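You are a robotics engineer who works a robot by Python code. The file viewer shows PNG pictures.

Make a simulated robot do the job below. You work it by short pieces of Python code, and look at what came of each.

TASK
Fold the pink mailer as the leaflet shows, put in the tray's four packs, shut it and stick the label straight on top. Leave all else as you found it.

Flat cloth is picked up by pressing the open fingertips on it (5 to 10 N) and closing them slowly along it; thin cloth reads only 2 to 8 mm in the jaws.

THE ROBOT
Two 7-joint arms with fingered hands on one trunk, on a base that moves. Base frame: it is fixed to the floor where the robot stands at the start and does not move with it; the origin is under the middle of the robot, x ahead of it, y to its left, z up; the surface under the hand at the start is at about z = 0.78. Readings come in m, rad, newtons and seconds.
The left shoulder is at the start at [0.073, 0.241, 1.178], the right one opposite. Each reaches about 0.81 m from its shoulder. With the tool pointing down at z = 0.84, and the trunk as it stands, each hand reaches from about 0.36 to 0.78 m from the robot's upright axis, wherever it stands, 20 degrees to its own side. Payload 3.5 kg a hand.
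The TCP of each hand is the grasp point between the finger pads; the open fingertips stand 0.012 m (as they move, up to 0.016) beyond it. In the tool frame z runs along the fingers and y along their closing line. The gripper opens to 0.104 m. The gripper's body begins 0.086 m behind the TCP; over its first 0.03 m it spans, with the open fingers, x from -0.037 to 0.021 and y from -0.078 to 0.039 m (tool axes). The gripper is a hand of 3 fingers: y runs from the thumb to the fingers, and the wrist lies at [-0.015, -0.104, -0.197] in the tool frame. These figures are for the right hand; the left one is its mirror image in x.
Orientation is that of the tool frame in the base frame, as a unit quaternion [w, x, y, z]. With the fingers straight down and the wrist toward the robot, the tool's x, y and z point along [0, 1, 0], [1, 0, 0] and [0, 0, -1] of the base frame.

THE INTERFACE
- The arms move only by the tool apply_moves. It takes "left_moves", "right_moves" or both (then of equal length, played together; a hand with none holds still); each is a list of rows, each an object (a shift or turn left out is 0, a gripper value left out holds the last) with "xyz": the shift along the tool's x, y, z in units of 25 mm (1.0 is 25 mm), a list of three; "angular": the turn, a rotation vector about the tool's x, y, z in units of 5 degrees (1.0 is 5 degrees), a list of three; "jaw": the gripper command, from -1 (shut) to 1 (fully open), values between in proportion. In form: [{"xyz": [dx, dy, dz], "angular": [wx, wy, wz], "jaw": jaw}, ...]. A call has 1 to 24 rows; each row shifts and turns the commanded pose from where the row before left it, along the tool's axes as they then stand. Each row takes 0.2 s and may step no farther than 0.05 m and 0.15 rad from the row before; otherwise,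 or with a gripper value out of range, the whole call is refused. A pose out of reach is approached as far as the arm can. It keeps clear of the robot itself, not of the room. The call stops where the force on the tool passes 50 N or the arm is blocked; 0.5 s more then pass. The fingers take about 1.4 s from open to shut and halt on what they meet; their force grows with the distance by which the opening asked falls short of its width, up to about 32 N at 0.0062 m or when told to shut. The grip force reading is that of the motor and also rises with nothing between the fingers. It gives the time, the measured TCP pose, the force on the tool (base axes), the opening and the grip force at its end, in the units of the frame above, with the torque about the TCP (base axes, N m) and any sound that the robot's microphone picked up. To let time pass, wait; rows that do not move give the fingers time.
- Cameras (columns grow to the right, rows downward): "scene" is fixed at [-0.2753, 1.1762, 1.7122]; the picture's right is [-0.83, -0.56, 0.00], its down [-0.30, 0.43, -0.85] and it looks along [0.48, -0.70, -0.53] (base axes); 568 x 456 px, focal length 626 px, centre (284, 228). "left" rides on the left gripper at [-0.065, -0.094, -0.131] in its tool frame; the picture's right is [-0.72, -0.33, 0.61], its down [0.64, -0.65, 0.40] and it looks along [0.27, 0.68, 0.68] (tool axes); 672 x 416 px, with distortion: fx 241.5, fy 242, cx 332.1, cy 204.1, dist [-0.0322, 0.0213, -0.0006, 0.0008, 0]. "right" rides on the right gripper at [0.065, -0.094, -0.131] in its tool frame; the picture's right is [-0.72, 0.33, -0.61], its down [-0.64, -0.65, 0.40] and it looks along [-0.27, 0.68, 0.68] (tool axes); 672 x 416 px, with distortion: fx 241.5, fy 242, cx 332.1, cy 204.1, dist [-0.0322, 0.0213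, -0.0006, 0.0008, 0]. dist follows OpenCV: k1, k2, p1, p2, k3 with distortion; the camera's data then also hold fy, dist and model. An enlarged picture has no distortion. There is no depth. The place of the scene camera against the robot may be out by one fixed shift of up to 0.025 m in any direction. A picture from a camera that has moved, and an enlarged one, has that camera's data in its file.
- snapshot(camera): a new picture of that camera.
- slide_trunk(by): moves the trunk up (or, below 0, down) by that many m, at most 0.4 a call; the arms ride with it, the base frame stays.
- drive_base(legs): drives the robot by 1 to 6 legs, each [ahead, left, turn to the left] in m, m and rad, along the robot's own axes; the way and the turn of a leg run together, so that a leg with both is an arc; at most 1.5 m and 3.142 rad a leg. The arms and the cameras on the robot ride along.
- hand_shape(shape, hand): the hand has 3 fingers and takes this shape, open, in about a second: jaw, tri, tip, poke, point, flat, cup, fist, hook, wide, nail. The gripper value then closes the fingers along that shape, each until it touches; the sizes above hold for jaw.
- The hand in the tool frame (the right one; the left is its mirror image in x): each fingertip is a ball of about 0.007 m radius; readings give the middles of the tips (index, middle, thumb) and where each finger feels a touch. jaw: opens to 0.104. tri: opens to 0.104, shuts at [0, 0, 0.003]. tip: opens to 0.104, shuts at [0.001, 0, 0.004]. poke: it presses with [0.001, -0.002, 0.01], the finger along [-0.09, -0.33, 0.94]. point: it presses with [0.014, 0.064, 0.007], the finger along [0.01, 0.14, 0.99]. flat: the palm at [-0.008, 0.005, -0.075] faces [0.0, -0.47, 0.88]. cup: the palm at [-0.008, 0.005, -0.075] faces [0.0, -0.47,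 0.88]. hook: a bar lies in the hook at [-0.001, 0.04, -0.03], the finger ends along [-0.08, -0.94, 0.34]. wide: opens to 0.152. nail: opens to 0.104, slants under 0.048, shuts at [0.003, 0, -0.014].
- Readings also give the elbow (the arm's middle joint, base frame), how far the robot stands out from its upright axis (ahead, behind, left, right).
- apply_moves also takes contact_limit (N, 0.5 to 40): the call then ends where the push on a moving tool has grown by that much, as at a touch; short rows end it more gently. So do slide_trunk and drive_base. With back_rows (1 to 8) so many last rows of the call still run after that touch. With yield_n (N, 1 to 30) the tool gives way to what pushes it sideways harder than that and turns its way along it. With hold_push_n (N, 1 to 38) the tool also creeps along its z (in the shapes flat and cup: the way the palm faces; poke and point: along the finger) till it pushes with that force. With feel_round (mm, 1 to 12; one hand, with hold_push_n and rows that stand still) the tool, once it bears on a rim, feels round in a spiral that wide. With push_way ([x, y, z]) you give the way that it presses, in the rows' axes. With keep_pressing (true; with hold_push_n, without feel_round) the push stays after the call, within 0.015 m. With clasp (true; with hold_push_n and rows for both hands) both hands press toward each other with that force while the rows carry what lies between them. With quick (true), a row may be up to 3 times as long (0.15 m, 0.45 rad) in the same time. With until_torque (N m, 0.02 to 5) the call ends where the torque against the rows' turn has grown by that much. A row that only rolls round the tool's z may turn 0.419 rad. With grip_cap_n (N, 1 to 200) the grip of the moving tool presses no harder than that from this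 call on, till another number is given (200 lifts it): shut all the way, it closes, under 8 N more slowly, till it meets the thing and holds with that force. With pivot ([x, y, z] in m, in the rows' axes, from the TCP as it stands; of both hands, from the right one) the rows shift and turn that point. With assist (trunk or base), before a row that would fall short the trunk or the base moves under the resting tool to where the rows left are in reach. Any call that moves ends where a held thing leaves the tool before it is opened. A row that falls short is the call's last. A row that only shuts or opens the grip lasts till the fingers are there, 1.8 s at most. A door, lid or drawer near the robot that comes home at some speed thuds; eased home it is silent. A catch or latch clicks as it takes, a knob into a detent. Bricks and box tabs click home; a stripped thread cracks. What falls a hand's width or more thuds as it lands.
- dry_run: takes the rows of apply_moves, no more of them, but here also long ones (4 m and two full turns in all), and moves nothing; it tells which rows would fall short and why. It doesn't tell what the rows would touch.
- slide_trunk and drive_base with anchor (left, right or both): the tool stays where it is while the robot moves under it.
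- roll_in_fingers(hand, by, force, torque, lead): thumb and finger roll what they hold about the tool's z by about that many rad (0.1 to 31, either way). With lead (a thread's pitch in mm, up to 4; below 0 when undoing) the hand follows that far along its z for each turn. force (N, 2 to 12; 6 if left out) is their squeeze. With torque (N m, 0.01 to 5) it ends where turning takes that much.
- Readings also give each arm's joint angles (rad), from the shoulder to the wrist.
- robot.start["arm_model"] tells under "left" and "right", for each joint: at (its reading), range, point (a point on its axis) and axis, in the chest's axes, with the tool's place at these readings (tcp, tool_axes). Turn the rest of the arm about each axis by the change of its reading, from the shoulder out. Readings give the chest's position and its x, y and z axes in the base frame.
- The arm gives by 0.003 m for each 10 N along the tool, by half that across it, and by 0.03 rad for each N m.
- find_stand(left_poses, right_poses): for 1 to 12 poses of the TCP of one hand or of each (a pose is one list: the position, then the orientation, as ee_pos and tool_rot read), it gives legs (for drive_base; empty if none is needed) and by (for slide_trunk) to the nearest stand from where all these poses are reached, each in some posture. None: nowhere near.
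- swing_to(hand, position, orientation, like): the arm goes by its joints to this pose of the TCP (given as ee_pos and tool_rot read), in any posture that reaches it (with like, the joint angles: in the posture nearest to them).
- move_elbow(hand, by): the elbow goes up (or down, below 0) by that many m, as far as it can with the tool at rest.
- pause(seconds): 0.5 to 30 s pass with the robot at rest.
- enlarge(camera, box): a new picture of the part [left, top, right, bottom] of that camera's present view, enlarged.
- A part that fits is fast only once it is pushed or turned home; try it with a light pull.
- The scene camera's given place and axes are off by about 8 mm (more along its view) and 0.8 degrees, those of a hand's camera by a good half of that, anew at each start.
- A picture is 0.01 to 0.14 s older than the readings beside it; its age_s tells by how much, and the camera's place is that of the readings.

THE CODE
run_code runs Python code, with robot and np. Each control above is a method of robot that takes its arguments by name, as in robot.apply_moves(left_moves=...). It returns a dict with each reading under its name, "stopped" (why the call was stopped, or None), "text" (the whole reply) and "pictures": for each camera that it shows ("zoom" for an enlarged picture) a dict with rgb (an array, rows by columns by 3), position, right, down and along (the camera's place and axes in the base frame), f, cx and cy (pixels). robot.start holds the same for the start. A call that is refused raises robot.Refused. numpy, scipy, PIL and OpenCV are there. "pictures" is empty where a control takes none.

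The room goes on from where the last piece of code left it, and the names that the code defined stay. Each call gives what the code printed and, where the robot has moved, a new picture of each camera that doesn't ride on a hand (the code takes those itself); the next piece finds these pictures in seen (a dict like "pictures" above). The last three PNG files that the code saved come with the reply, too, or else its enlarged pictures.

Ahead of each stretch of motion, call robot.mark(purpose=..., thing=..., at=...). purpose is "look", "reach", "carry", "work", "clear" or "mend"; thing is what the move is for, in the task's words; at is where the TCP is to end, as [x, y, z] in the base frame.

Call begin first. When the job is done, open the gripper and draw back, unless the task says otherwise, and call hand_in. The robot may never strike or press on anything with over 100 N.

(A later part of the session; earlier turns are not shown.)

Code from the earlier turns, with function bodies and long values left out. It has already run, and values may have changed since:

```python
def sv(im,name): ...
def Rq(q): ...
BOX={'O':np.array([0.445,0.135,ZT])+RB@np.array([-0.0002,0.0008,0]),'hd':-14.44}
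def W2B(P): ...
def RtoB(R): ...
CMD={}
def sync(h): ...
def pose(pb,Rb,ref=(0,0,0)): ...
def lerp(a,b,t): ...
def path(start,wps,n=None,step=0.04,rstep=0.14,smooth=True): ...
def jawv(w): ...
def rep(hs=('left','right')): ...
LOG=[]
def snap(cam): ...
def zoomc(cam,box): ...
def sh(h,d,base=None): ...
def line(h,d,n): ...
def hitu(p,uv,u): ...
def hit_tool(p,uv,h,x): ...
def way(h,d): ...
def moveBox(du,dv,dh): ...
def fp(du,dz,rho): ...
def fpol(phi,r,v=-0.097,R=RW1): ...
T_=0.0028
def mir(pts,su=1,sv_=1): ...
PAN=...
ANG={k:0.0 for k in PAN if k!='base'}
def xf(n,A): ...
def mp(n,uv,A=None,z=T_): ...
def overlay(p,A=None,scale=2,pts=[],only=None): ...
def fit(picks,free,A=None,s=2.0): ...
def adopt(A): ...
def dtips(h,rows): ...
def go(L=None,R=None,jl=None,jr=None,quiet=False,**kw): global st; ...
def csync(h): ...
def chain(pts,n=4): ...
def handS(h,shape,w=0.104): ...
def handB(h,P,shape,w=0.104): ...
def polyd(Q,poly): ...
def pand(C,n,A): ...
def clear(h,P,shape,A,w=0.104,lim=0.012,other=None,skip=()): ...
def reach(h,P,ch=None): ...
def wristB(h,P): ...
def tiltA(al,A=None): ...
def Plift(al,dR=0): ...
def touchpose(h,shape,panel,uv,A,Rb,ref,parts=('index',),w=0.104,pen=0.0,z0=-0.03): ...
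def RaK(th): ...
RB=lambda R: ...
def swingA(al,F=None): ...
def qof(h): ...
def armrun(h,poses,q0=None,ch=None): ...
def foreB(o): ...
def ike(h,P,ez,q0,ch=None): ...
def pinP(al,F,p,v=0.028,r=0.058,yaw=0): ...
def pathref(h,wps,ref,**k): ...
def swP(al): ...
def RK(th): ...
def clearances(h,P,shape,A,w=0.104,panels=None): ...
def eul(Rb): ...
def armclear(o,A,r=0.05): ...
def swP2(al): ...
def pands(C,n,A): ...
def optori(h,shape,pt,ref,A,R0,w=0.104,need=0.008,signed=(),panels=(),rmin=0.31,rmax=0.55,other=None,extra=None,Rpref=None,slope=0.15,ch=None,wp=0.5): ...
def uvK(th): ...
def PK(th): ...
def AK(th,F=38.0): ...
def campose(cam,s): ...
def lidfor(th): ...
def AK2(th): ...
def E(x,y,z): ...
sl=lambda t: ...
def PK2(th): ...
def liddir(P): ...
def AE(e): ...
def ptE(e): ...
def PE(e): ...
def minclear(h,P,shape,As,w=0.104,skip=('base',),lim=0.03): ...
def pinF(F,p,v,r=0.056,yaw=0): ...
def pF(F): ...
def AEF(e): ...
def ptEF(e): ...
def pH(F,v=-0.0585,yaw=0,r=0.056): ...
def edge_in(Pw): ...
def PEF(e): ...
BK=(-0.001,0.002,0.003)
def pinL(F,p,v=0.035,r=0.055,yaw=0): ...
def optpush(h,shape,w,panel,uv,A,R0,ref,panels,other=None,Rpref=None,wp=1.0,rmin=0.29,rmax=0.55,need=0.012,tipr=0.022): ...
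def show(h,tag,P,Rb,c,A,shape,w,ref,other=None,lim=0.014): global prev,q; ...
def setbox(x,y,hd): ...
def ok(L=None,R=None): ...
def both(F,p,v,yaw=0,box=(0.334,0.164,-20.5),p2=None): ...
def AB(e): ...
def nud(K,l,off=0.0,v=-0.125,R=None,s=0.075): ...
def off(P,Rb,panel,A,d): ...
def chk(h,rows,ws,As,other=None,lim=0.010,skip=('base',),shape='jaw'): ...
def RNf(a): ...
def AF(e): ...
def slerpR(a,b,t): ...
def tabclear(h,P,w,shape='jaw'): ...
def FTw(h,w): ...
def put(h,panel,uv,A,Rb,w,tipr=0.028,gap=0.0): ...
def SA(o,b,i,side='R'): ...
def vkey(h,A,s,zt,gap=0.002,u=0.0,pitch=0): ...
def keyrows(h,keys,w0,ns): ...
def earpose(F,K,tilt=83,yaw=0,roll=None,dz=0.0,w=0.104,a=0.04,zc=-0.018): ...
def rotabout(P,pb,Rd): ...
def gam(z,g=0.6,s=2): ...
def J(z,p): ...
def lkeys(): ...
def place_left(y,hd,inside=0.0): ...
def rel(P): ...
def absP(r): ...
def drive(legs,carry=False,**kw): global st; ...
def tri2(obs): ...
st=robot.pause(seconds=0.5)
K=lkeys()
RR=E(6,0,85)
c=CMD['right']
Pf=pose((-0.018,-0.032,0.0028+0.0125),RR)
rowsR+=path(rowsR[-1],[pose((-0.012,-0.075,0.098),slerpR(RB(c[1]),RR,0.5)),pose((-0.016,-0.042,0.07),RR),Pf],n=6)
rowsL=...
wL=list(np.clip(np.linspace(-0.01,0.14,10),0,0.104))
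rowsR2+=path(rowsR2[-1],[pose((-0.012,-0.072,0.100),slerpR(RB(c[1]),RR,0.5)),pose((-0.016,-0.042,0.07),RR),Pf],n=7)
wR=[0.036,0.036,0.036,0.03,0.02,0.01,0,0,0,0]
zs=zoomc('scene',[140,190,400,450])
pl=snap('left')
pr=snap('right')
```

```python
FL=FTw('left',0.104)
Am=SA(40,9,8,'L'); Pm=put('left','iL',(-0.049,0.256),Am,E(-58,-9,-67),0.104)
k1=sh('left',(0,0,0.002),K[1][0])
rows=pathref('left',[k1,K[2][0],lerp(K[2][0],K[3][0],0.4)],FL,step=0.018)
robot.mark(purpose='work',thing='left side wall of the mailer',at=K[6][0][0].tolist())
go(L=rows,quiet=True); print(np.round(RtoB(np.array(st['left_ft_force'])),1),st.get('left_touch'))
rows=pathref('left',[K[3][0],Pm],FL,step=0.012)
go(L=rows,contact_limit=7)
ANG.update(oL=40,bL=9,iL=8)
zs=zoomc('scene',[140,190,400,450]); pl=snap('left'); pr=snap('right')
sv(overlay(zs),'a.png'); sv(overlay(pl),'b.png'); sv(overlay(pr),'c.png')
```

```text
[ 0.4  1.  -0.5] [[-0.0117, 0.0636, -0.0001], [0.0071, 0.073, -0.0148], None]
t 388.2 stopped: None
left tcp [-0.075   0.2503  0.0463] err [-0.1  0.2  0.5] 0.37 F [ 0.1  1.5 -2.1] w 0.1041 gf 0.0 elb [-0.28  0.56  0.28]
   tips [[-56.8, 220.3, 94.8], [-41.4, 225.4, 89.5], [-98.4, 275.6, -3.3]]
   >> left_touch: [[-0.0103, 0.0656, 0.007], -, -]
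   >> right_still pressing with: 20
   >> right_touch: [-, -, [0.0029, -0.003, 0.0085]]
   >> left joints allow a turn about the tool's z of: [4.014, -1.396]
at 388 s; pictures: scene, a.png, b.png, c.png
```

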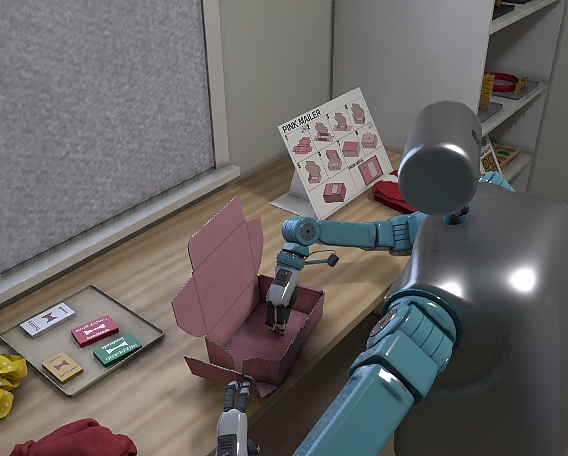

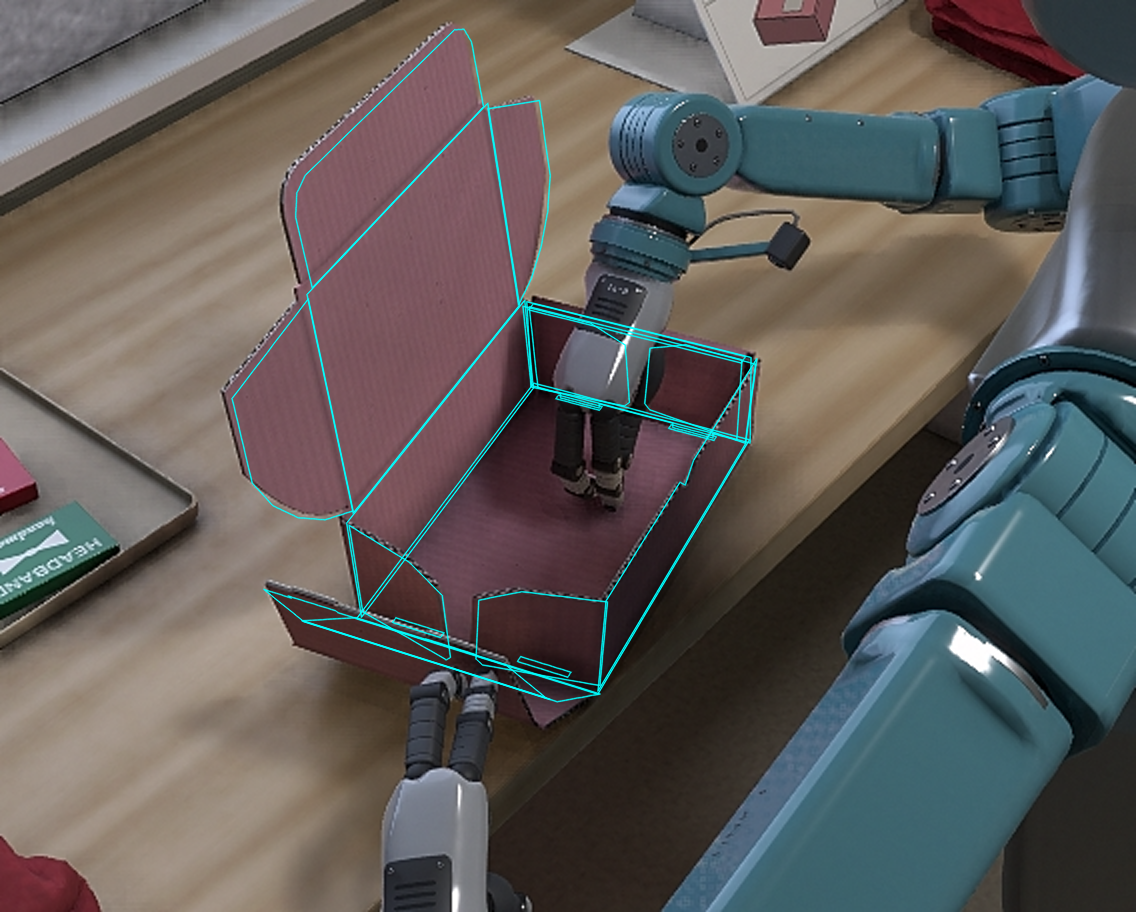

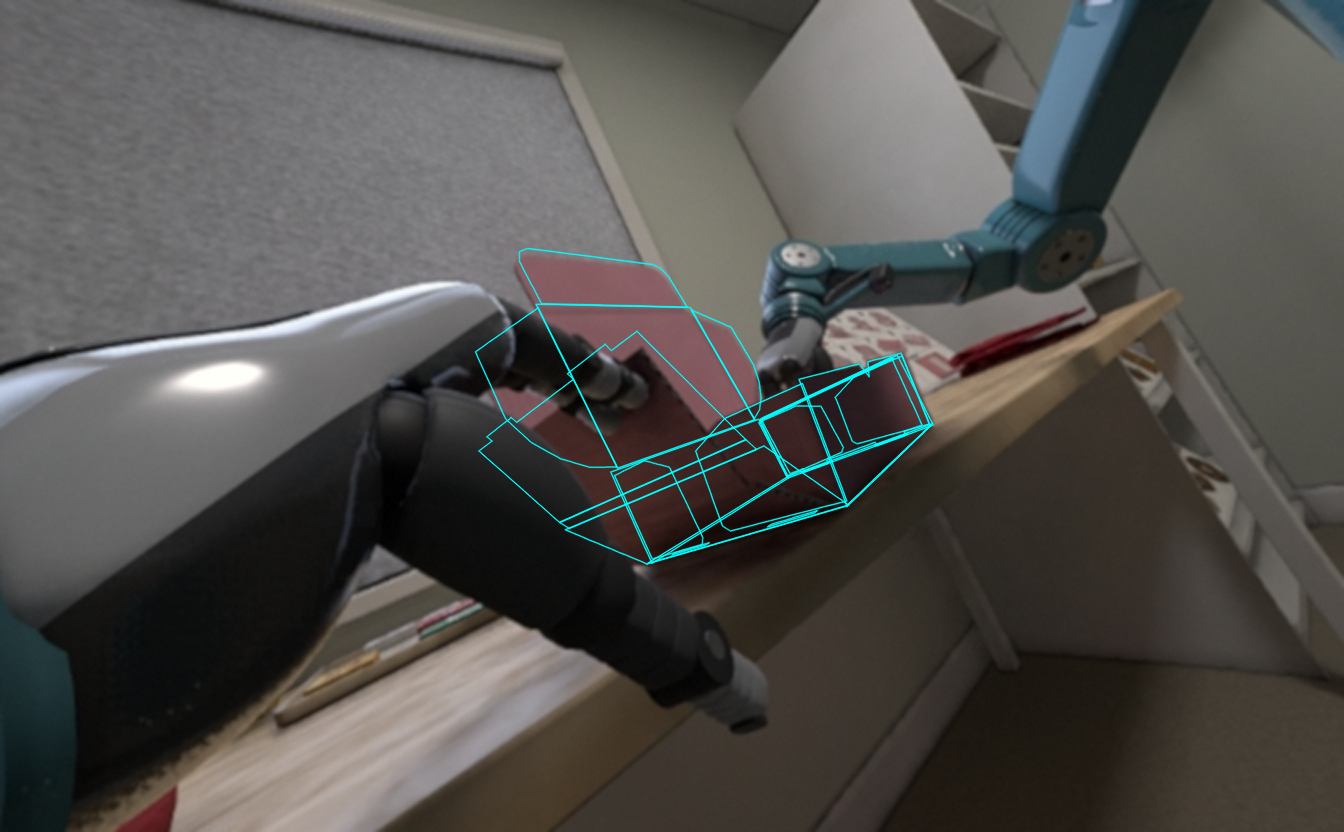

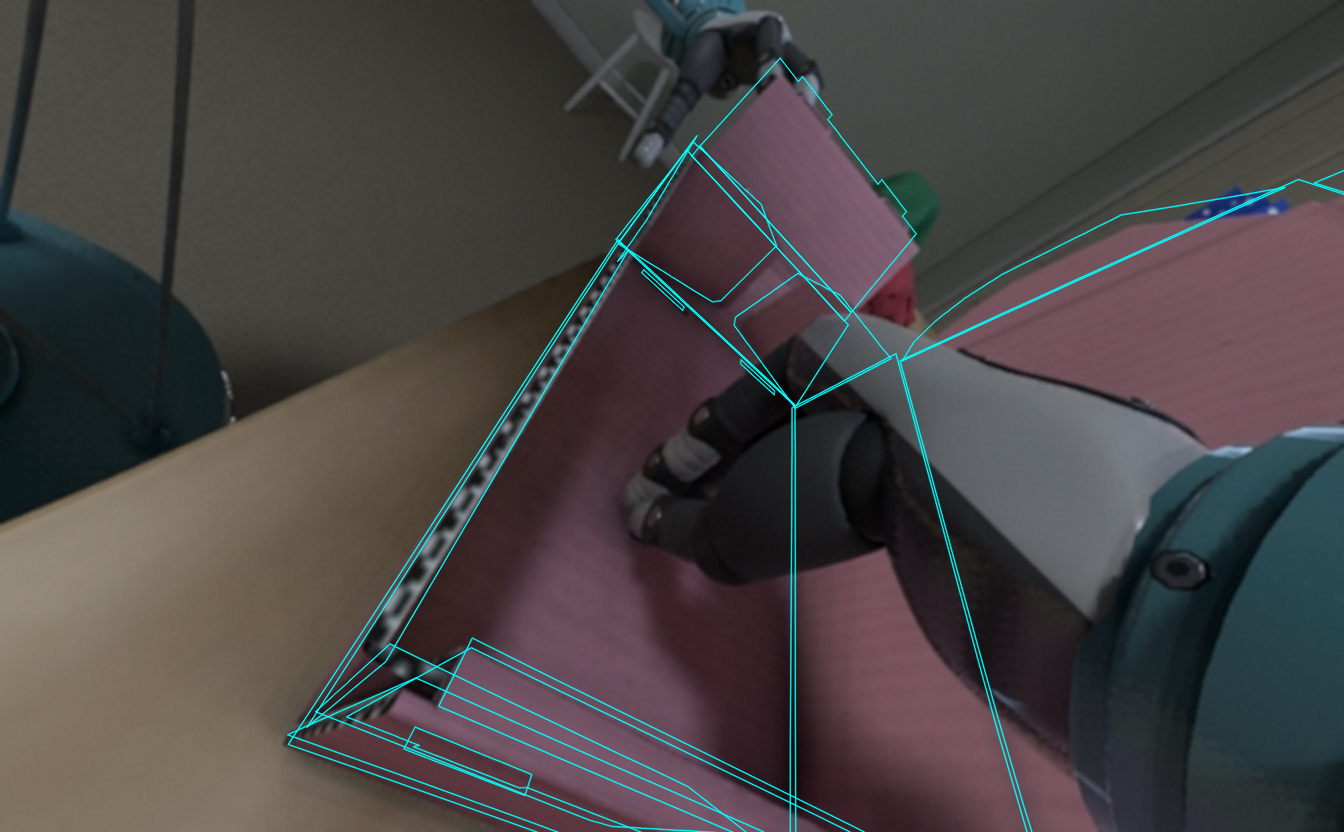

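```python
picks=[(zs,'oL',(-0.0805,0.197,0),(541,728)),(zs,'oL',(0.0805,0.197,0),(294,646)),(zs,'iL',(0.073,0.2737,0),(265,586)),(pl,'iL',(-0.073,0.2737,0),(641,350)),(pr,'iL',(-0.073,0.2737),(780,73)),(pr,'iL',(0.073,0.2737),(919,250)),(zs,'dL',(0.277,0.176),(223,391)),(zs,'K',(0.153,0.121),(343,517)),(zs,'F',(-0.1522,0.121),(606,598)),(zs,'F',(-0.1522,-0.121),(757,357)),(zs,'dR',(0.277,-0.176),(536,98))]
A=fit(picks,['du','dv','dh','oL','bL','iL','K','lid','F'],dict(ANG,oL=26,bL=22,iL=20)); adopt(A)
z3=zoomc('scene',[195,335,290,400]); z4=zoomc('right',[305,70,445,200])
for e in('eKL','eFL'):
    p=mp(e,(0.082*(1 if e=='eKL' else -1),0.1906),z=0); Rn,t=xf('oL',ANG); print(e,np.round(p,4),'gap',((p-t)@Rn)[2]-T_)
sv(overlay(z3,only=['oL','eKL','eFL']),'a.png'); sv(overlay(z4,only=['oL','eKL','eFL']),'c.png')
```

```text
{'du': np.float64(3.1), 'dv': np.float64(-2.5), 'dh': np.float64(-0.6), 'oL': np.float64(28.4), 'bL': np.float64(42.5), 'iL': np.float64(-2.1), 'K': np.float64(86.8), 'lid': np.float64(-4.2), 'F': np.float64(83.3)} res mm [ 1.4  0.  -1.8 -1.  -0.6 -0.5  1.  -0.6 -0.2  0.9 -1.4 -0.3  0.2  0.6 -0.1  0.2 -1.4  0.2  0.7  0.5 -0.1 -0.6]
eKL [0.0123 0.1408 0.0077] gap -0.003652357545859293
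eFL [-0.0121  0.1384  0.0118] gap 0.0011214067106349586
at 388 s; pictures: a.png, c.png
```

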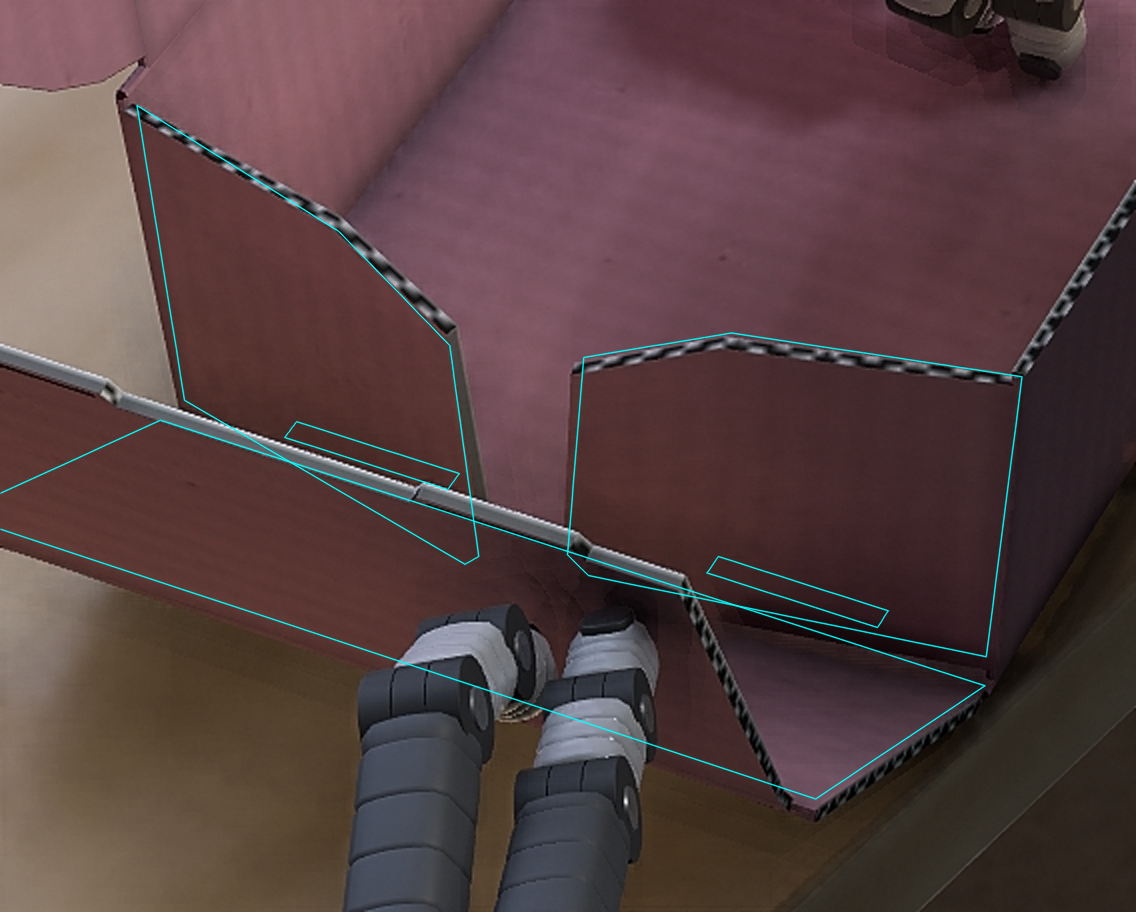

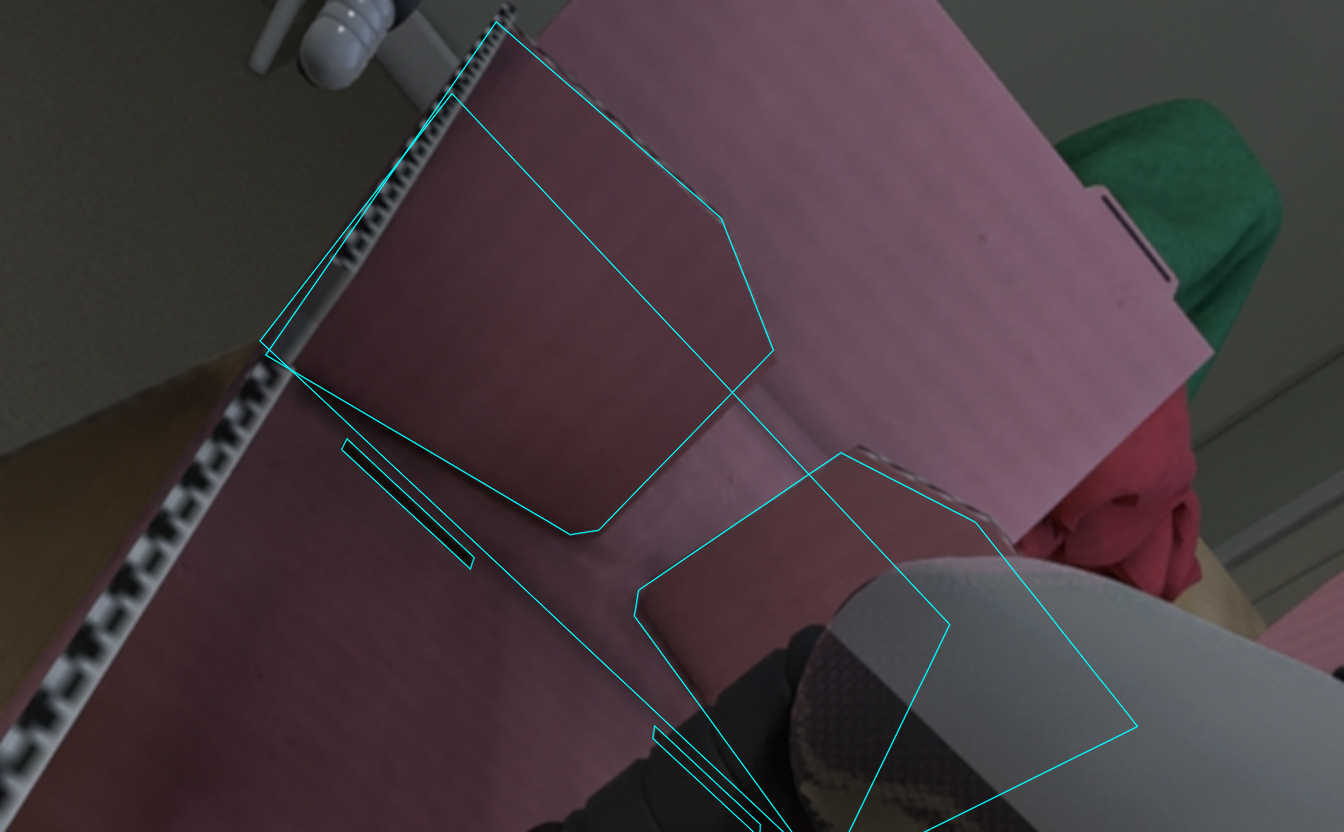

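```python
BKL=np.array([0.001,0.002,0.003])
Pe=pose((-0.035,0.292,0.095),E(-50,2,-62),BKL)
rows,ws=keyrows('left',[(Pe,0.0)],0.104,[8])
for P,w in zip(rows,ws): print(np.round(W2B(P[0]+P[1]@FTw('left',w)),3),tabclear('left',P,w),[x for x in clear('left',P,'jaw',SA(16,23,0,'L'),w=w,lim=0.012) if x[2]!='table'][:2])
robot.mark(purpose='mend',thing='left ears of the mailer',at=Pe[0].tolist())
go(L=rows,jl=[jawv(w) for w in ws],grip_cap_n=10)
ANG.update(oL=16,bL=23,iL=0)
zs=zoomc('scene',[140,190,400,450]); pl=snap('left'); pr=snap('right')
sv(overlay(zs),'a.png'); sv(overlay(pl),'b.png'); sv(overlay(pr),'c.png')
```

```text
[-0.051  0.232  0.091] (43, 'thumb') []
[-0.048  0.239  0.091] (41, 'thumb') []
[-0.044  0.247  0.091] (42, 'thumb') [(10, 'middle', 'iL')]
[-0.041  0.255  0.092] (46, 'thumb') [(10, 'middle', 'iL')]
[-0.039  0.263  0.093] (53, 'thumb') []
[-0.036  0.271  0.094] (61, 'thumb') []
[-0.033  0.28   0.096] (71, 'thumb') []
[-0.031  0.289  0.097] (81, 'thumb') []
t 390.4 stopped: None
left tcp [-0.0352  0.2952  0.0951] err [ 1.5  0.1 -0.9] 0.18 F [-0.3  0.5  0.4] w 0.0055 gf 0.1 elb [-0.29  0.57  0.3 ]
   tips [[-37.0, 284.9, 99.1], [-20.7, 289.2, 96.1], [-41.2, 301.1, 83.7]]
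   >> right_still pressing with: 20
   >> right_touch: [-, -, [0.0027, -0.0025, 0.0083]]
   >> left joints allow a turn about the tool's z of: [4.887, -2.094]
at 390 s; pictures: scene, a.png, b.png, c.png
```

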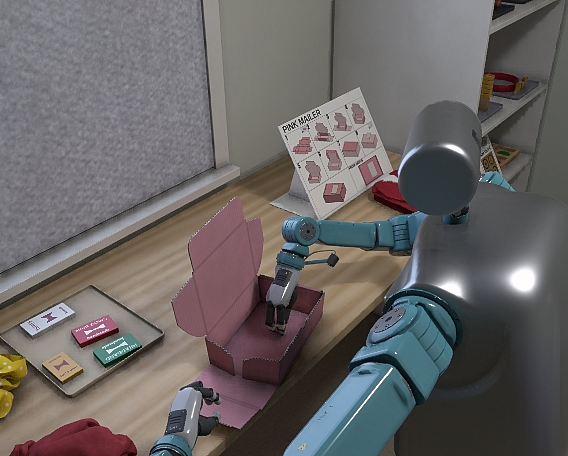

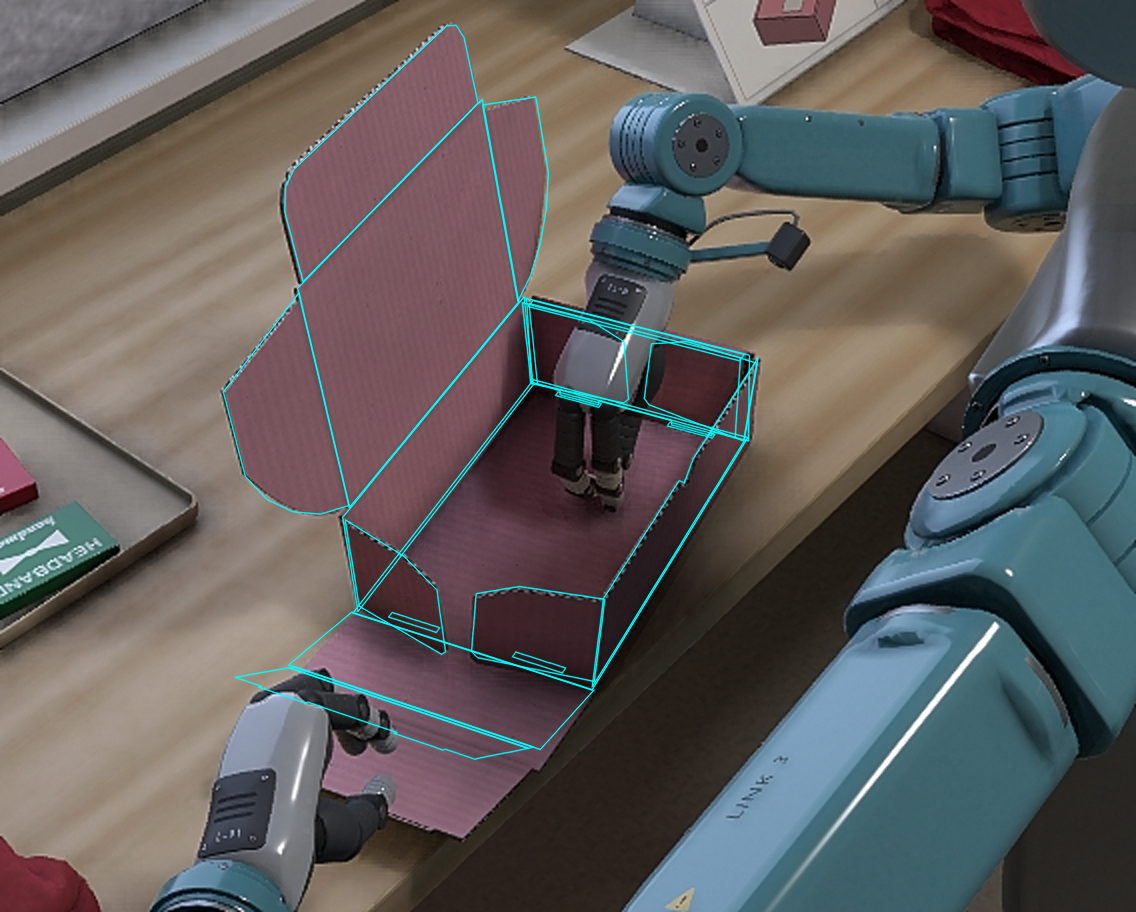

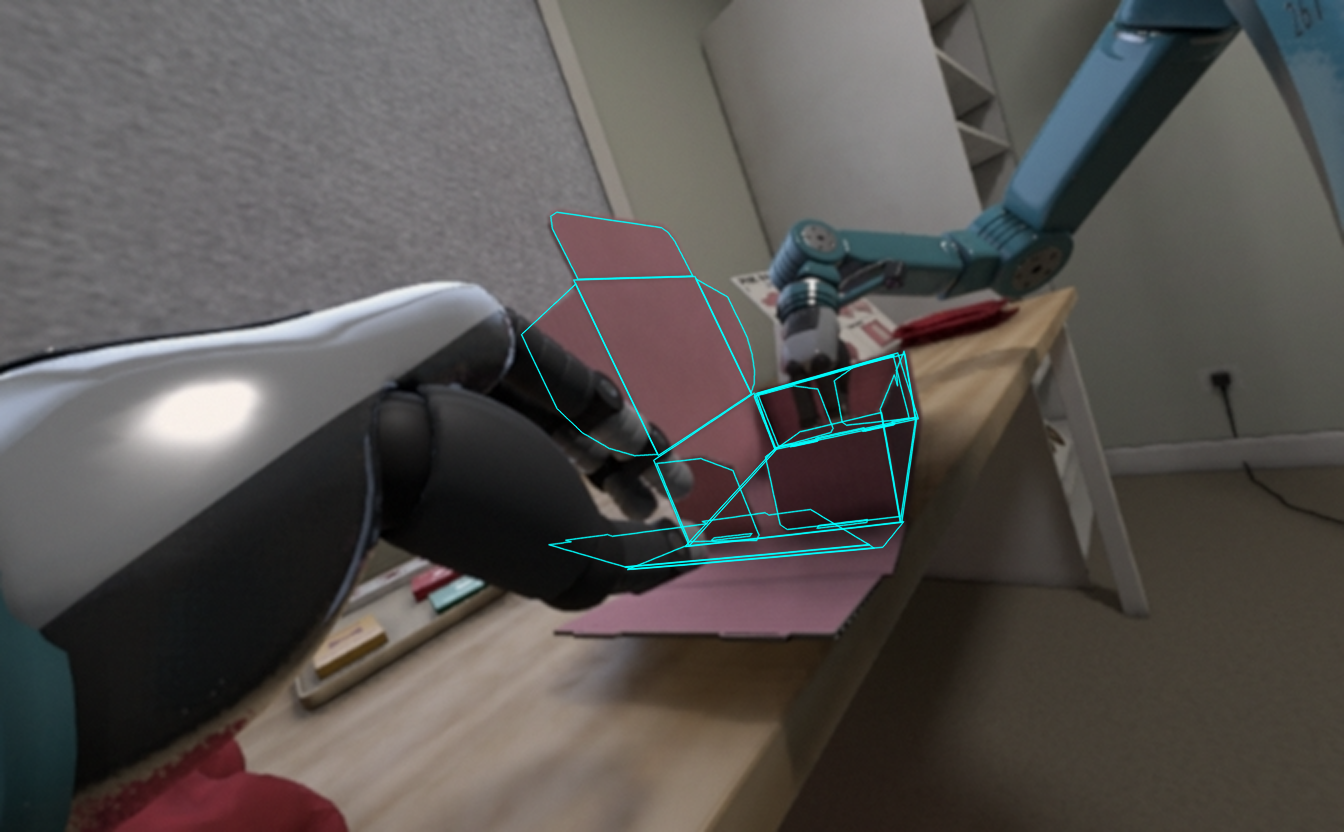

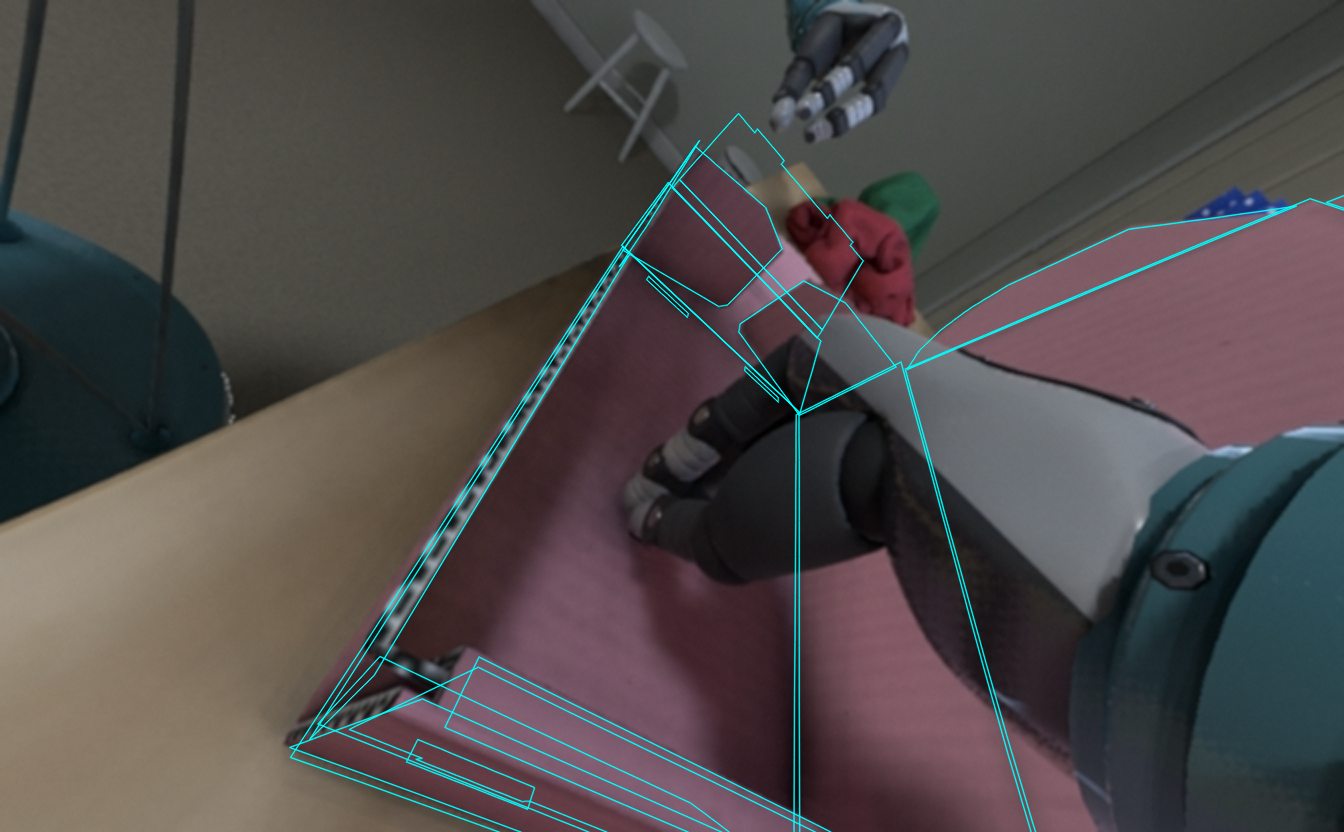

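```python
picks=[(zs,'oL',(-0.0805,0.197,0),(540,772)),(zs,'iL',(-0.073,0.2737,0),(464,840)),(pl,'iL',(-0.073,0.2737,0),(836,638)),(pl,'iL',(0.073,0.2737,0),(555,635)),(pl,'oL',(-0.0805,0.197),(893,572))]
A=fit(picks,['oL','bL'],dict(ANG,iL=1)); adopt(A)
z4=zoomc('right',[135,300,275,400]); sv(gam(z4),'c.png')
old=LOG[-4] if False else None
print([np.round(hitu(pr,np.array(p)/2,u),4) for p,u in[((395,690),-0.0805),((440,700),-0.0762),((465,650),-0.0762)]])
OR=handB('right',(np.array(st['right_ee_pos']),Rq(st['right_tool_rot'])),'jaw',0)
KBL={};KFL={}; q=qof('left'); prev=None; Rp=RB(CMD['left'][1]); pans=['K','lid','dL','F','oL','iL','base']
for e,R0 in[(74,E(-43,15,-56)),(110,E(-44,8,-56)),(140,E(-40,0,-57)),(168,E(-36,-4,-58))]:
    A=dict(ANG,eKL=e); P,Rb,c=optpush('left','jaw',0.0,'eKL',(0.120,0.177),A,R0,BKL,pans+['eFL'],other=OR,Rpref=Rp,wp=0.8); KBL[e]=(P,Rb); Rp=Rb; show('left',e,P,Rb,c,A,'jaw',0.0,BKL,other=OR)
for e,R0 in[(76,E(-46,-15,-80)),(110,E(-44,-7,-79)),(140,E(-39,0,-78)),(168,E(-36,5,-78))]:
    A=dict(ANG,eFL=e,eKL=86); P,Rb,c=optpush('left','jaw',0.0,'eFL',(-0.120,0.177),A,R0,BKL,pans+['eKL'],other=OR,Rpref=Rp,wp=0.8); KFL[e]=(P,Rb); Rp=Rb; show('left',e,P,Rb,c,A,'jaw',0.0,BKL,other=OR)
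```

```text
{'oL': np.float64(6.3), 'bL': np.float64(8.4)} res mm [-0.7  0.1 -0.7  0.  -0.5  0.1 -0.4  0.  -2.   0.3]
[array([-0.0805, -0.1187,  0.059 ]), array([-0.0762, -0.119 ,  0.0657]), array([-0.0762, -0.1125,  0.0659])]
74 [-46.   9. -58.] 0.04 [0.031 0.15  0.045] [0.02  0.365 0.116] 0.446 m 0.91 j3 [(0, 'index', 'eKL'), (8, 'middle', 'eKL'), (10, 'thumb', 'eKL')] (0.066, 'table')
110 [-45.   4. -51.] 0.05 [0.023 0.114 0.045] [-0.017  0.323  0.123] 0.403 m 0.70 j3 [(0, 'index', 'eKL'), (0, 'middle', 'eKL'), (12, 'thumb', 'eFL'), (13, 'thumb', 'eKL')] (0.054, 'iL')
140 [-50.  -7. -65.] 0.26 [0.031 0.088 0.045] [-0.024  0.303  0.09 ] 0.414 m 0.75 j3 [(-1, 'middle', 'eKL'), (9, 'index', 'eKL'), (12, 'thumb', 'eFL'), (12, 'wrist', 'iL')] (0.015, 'iL')
168 [-45. -19. -76.] 0.27 [0.052 0.068 0.044] [-0.025  0.274  0.1  ] 0.407 m 0.72 j3 [(0, 'middle', 'eKL'), (11, 'middle', 'K'), (12, 'middle', 'lid'), (12, 'thumb', 'eFL')] (0.017, 'iL')
76 [-46. -17. -78.] 0.0 [-0.032  0.147  0.048] [-0.097  0.357  0.103] 0.358 m 0.49 j3 [(0, 'index', 'eFL'), (1, 'middle', 'eFL'), (11, 'thumb', 'eFL')] (0.065, 'iL')
110 [-45. -11. -78.] 0.01 [-0.026  0.115  0.048] [-0.072  0.329  0.11 ] 0.367 m 0.54 j3 [(0, 'index', 'eFL'), (10, 'middle', 'eFL'), (11, 'thumb', 'eFL')] (0.047, 'iL')
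140 [-42.  -5. -78.] 0.02 [-0.036  0.087  0.047] [-0.062  0.298  0.125] 0.363 m 0.52 j3 [(0, 'index', 'eFL'), (8, 'thumb', 'eFL')] (0.046, 'iL')
168 [-38.   4. -81.] 0.03 [-0.058  0.067  0.045] [-0.048  0.275  0.136] 0.368 m 0.54 j3 [(0, 'index', 'eFL'), (4, 'thumb', 'eFL'), (12, 'index', 'F'), (12, 'thumb', 'F')] (0.054, 'iL')
at 390 s; pictures: c.png
```

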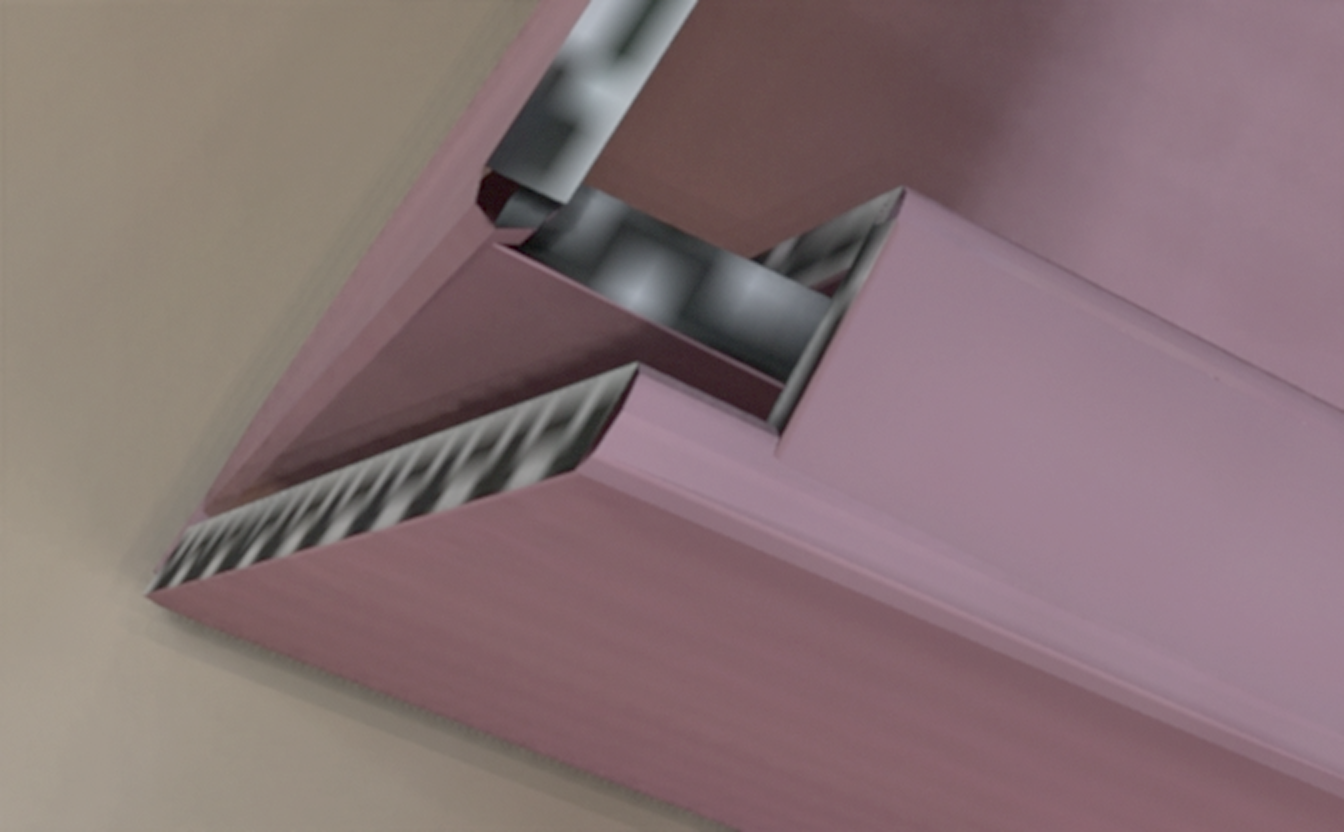

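```python
import inspect
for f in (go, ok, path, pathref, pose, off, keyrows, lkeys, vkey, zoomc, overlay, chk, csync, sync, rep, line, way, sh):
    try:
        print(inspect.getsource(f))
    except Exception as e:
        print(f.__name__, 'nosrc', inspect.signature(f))
print(ANG, BOX)
print({k:(np.round(v[0],4), np.round(eul(v[1]),1)) for k,v in KBL.items()})
print({k:(np.round(v[0],4), np.round(eul(v[1]),1)) for k,v in KFL.items()})
print(BKL)
z=zoomc('scene',[140,190,400,450])
```

```text
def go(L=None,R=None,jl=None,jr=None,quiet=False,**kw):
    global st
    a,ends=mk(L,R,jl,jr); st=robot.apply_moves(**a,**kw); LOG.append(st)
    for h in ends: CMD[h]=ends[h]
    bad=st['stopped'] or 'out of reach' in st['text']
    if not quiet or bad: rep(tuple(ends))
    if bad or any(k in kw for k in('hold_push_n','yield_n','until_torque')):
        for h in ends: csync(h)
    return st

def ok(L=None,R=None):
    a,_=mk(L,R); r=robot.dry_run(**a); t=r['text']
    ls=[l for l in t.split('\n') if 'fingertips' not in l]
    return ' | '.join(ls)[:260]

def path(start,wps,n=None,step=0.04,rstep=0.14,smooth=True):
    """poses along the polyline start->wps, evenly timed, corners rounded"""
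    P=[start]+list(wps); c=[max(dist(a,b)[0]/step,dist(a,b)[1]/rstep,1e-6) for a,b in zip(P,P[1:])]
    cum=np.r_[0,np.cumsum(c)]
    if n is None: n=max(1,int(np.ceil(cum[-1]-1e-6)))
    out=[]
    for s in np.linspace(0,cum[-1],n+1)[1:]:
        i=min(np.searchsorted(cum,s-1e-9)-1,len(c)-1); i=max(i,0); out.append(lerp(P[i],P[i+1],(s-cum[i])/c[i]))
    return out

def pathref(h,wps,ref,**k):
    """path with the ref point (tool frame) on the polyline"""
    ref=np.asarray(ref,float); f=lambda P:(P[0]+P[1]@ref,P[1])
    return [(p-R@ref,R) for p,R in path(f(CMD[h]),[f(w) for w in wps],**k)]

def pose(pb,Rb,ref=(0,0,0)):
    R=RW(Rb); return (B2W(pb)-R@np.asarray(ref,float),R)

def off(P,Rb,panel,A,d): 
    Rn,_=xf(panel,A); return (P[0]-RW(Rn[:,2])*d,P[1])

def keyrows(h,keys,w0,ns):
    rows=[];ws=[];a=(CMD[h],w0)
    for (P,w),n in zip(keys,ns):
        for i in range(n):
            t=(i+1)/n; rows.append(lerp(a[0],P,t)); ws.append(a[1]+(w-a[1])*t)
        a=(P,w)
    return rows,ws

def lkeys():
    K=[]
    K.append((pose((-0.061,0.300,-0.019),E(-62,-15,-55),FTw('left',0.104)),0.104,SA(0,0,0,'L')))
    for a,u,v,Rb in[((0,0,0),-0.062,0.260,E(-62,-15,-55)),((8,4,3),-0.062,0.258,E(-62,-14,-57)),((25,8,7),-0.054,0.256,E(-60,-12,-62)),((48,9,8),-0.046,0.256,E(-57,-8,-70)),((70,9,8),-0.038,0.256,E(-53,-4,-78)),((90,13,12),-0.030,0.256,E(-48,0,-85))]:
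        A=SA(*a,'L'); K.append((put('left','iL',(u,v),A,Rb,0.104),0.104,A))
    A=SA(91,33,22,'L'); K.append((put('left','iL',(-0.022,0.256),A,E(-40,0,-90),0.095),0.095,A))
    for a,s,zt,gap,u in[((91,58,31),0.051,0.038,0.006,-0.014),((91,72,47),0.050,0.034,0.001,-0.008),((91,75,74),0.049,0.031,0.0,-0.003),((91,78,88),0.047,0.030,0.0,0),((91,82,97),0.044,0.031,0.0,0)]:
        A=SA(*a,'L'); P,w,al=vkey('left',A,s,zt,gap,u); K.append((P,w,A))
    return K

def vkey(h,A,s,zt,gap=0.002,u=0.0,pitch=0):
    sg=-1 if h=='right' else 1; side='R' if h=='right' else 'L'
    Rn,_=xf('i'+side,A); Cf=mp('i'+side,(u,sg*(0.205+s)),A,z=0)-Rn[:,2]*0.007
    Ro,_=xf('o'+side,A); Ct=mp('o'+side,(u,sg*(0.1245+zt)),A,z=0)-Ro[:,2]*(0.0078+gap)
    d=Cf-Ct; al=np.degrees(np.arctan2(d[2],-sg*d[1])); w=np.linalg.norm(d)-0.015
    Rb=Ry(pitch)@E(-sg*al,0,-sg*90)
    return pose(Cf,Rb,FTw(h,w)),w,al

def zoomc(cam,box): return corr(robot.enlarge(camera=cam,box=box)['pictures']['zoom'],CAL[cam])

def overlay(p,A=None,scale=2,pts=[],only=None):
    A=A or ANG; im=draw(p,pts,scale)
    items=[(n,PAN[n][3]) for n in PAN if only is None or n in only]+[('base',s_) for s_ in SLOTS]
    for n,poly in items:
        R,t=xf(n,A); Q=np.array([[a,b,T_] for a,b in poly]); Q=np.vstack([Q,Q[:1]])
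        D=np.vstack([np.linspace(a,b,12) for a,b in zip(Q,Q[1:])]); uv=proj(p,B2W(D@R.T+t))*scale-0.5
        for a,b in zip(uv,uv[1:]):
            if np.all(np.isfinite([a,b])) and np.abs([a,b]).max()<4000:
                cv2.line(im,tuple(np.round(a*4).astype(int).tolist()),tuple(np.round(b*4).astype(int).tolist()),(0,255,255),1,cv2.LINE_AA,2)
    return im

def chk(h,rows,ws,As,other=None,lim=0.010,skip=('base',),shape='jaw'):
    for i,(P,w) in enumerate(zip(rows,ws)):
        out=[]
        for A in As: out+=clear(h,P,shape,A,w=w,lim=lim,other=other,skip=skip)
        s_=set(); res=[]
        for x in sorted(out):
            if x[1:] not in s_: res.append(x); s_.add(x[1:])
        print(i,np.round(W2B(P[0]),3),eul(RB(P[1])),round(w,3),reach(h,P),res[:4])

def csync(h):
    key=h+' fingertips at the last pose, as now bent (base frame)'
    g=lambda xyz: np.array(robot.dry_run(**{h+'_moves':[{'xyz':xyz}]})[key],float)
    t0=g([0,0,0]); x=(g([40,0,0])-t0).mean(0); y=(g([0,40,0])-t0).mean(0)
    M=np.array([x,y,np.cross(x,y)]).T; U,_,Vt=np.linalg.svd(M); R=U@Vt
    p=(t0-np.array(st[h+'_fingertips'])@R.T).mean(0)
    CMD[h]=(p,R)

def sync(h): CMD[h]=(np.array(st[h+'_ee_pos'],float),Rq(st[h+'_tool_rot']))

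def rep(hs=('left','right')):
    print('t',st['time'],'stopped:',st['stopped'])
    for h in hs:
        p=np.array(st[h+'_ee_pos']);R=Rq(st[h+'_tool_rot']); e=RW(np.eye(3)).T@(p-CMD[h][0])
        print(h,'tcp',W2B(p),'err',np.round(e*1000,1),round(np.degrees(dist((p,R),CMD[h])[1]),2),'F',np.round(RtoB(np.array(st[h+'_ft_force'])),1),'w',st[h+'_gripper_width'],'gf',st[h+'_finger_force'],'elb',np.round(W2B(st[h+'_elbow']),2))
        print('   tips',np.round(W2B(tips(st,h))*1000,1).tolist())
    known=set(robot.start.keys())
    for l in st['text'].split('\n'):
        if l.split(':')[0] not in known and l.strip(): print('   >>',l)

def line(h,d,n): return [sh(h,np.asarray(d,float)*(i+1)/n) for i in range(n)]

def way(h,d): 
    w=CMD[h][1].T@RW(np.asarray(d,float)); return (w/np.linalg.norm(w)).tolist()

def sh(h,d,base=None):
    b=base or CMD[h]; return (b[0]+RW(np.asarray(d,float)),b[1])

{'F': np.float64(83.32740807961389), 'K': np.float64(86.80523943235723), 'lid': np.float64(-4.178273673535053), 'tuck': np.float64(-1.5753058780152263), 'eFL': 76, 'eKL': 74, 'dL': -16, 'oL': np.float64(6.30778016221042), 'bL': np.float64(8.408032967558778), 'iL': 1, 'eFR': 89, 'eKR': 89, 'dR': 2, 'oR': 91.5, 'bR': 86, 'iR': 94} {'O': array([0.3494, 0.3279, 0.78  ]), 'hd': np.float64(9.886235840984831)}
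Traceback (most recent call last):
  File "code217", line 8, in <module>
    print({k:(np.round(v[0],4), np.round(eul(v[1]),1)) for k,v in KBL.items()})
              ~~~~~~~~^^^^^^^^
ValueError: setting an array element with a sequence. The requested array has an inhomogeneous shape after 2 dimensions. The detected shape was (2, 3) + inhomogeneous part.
at 390 s; pictures: none, as the robot has not moved
```

```python
for nm,KK in (('KBL',KBL),('KFL',KFL)):
    for k,(P,Rb) in KK.items():
        print(nm,k,np.round(W2B(P[0]),4),np.round(W2B(P[0]+P[1]@BKL),4),eul(Rb),reach('left',P))
print(BKL, BK)
print(PAN)
z=zoomc('scene',[140,190,400,450])
sv(overlay(z,scale=2),'a.png') if 'name' not in inspect.signature(sv).parameters else None
```

```text
KBL 74 [0.0298 0.1533 0.0461] [0.0312 0.1502 0.0447] [-46.   9. -58.] 0.446
KBL 110 [0.0215 0.117  0.0466] [0.0233 0.1142 0.0451] [-45.   4. -51.] 0.403
KBL 140 [0.0293 0.091  0.0453] [0.0313 0.088  0.0447] [-50.  -7. -65.] 0.414
KBL 168 [0.0494 0.071  0.044 ] [0.0518 0.0681 0.0435] [-45. -19. -76.] 0.407
KFL 76 [-0.0347  0.1497  0.0481] [-0.0325  0.1467  0.0477] [-46. -17. -78.] 0.358
KFL 110 [-0.0276  0.1184  0.0491] [-0.0257  0.1153  0.0485] [-45. -11. -78.] 0.367
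KFL 140 [-0.0372  0.0899  0.0483] [-0.0355  0.0867  0.0473] [-42.  -5. -78.] 0.363
KFL 168 [-0.0589  0.0707  0.046 ] [-0.0578  0.0674  0.0447] [-38.   4. -81.] 0.368
[0.001 0.002 0.003] (-0.001, 0.002, 0.003)
{'base': (None, None, None, [(-0.0795, -0.1245), (-0.0795, 0.1245), (0.0795, 0.1245), (0.0795, -0.1245)]), 'F': ('base', (-0.0795, 0), (0, 1, 0), [(-0.0795, -0.121), (-0.1522, -0.121), (-0.1522, -0.011), (-0.1412, 0), (-0.1522, 0.011), (-0.1522, 0.121), (-0.0795, 0.121)]), 'K': ('base', (0.0795, 0), (0, -1, 0), [(0.0795, -0.121), (0.153, -0.121), (0.153, 0.121), (0.0795, 0.121)]), 'lid': ('K', (0.154, 0), (0, -1, 0), [(0.154, -0.113), (0.3085, -0.113), (0.3085, 0.113), (0.154, 0.113)]), 'tuck': ('lid', (0.309, 0), (0, -1, 0), [(0.309, -0.107), (0.355, -0.107), (0.367, -0.101), (0.372, -0.09), (0.372, 0.09), (0.367, 0.101), (0.355, 0.107), (0.309, 0.107)]), 'eFL': ('F', (0, 0.12), (1, 0, 0), [(-0.082, 0.121), (-0.082, 0.1906), (-0.086, 0.1945), (-0.1337, 0.1945), (-0.1462, 0.17), (-0.1495, 0.121)]), 'eKL': ('K', (0, 0.12), (1, 0, 0), [(0.082, 0.121), (0.082, 0.1906), (0.086, 0.1945), (0.1337, 0.1945), (0.1462, 0.17), (0.1495, 0.121)]), 'dL': ('lid', (0, 0.111), (1, 0, 0), [(0.155, 0.112), (0.163, 0.133), (0.177, 0.151), (0.196, 0.166), (0.219, 0.176), (0.277, 0.176), (0.305, 0.112)]), 'oL': ('base', (0, 0.1245), (1, 0, 0), [(-0.0805, 0.1245), (-0.0805, 0.197), (0.0805, 0.197), (0.0805, 0.1245)]), 'bL': ('oL', (0, 0.197), (1, 0, 0), [(-0.0762, 0.197), (-0.0762, 0.205), (0.0762, 0.205), (0.0762, 0.197)]), 'iL': ('bL', (0, 0.205), (1, 0, 0), [(-0.0762, 0.205), (-0.073, 0.2737), (-0.056, 0.2737), (-0.056, 0.2775), (-0.027, 0.2775), (-0.027, 0.2737), (0.027, 0.2737), (0.027, 0.2775), (0.056, 0.2775), (0.056, 0.2737), (0.073, 0.2737), (0.0762, 0.205)]), 'eFR': ('F', (0, -0.12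), (-1, 0, 0), [(-0.082, -0.121), (-0.082, -0.1906), (-0.086, -0.1945), (-0.1337, -0.1945), (-0.1462, -0.17), (-0.1495, -0.121)]), 'eKR': ('K', (0, -0.12), (-1, 0, 0), [(0.082, -0.121), (0.082, -0.1906), (0.086, -0.1945), (0.1337, -0.1945), (0.1462, -0.17), (0.1495, -0.121)]), 'dR': ('lid', (0, -0.111), (-1, 0, 0), [(0.155, -0.112), (0.163, -0.133), (0.177, -0.151), (0.196, -0.166), (0.219, -0.176), (0.277, -0.176), (0.305, -0.112)]), 'oR': ('base', (0, -0.1245), (-1, 0, 0), [(-0.0805, -0.1245), (-0.0805, -0.197), (0.0805, -0.197), (0.0805, -0.1245)]), 'bR': ('oR', (0, -0.197), (-1, 0, 0), [(-0.0762, -0.197), (-0.0762, -0.205), (0.0762, -0.205), (0.0762, -0.197)]), 'iR': ('bR', (0, -0.205), (-1, 0, 0), [(-0.0762, -0.205), (-0.073, -0.2737), (-0.056, -0.2737), (-0.056, -0.2775), (-0.027, -0.2775), (-0.027, -0.2737), (0.027, -0.2737), (0.027, -0.2775), (0.056, -0.2775), (0.056, -0.2737), (0.073, -0.2737), (0.0762, -0.205)])}
at 390 s; pictures: 764_zoom.png
```

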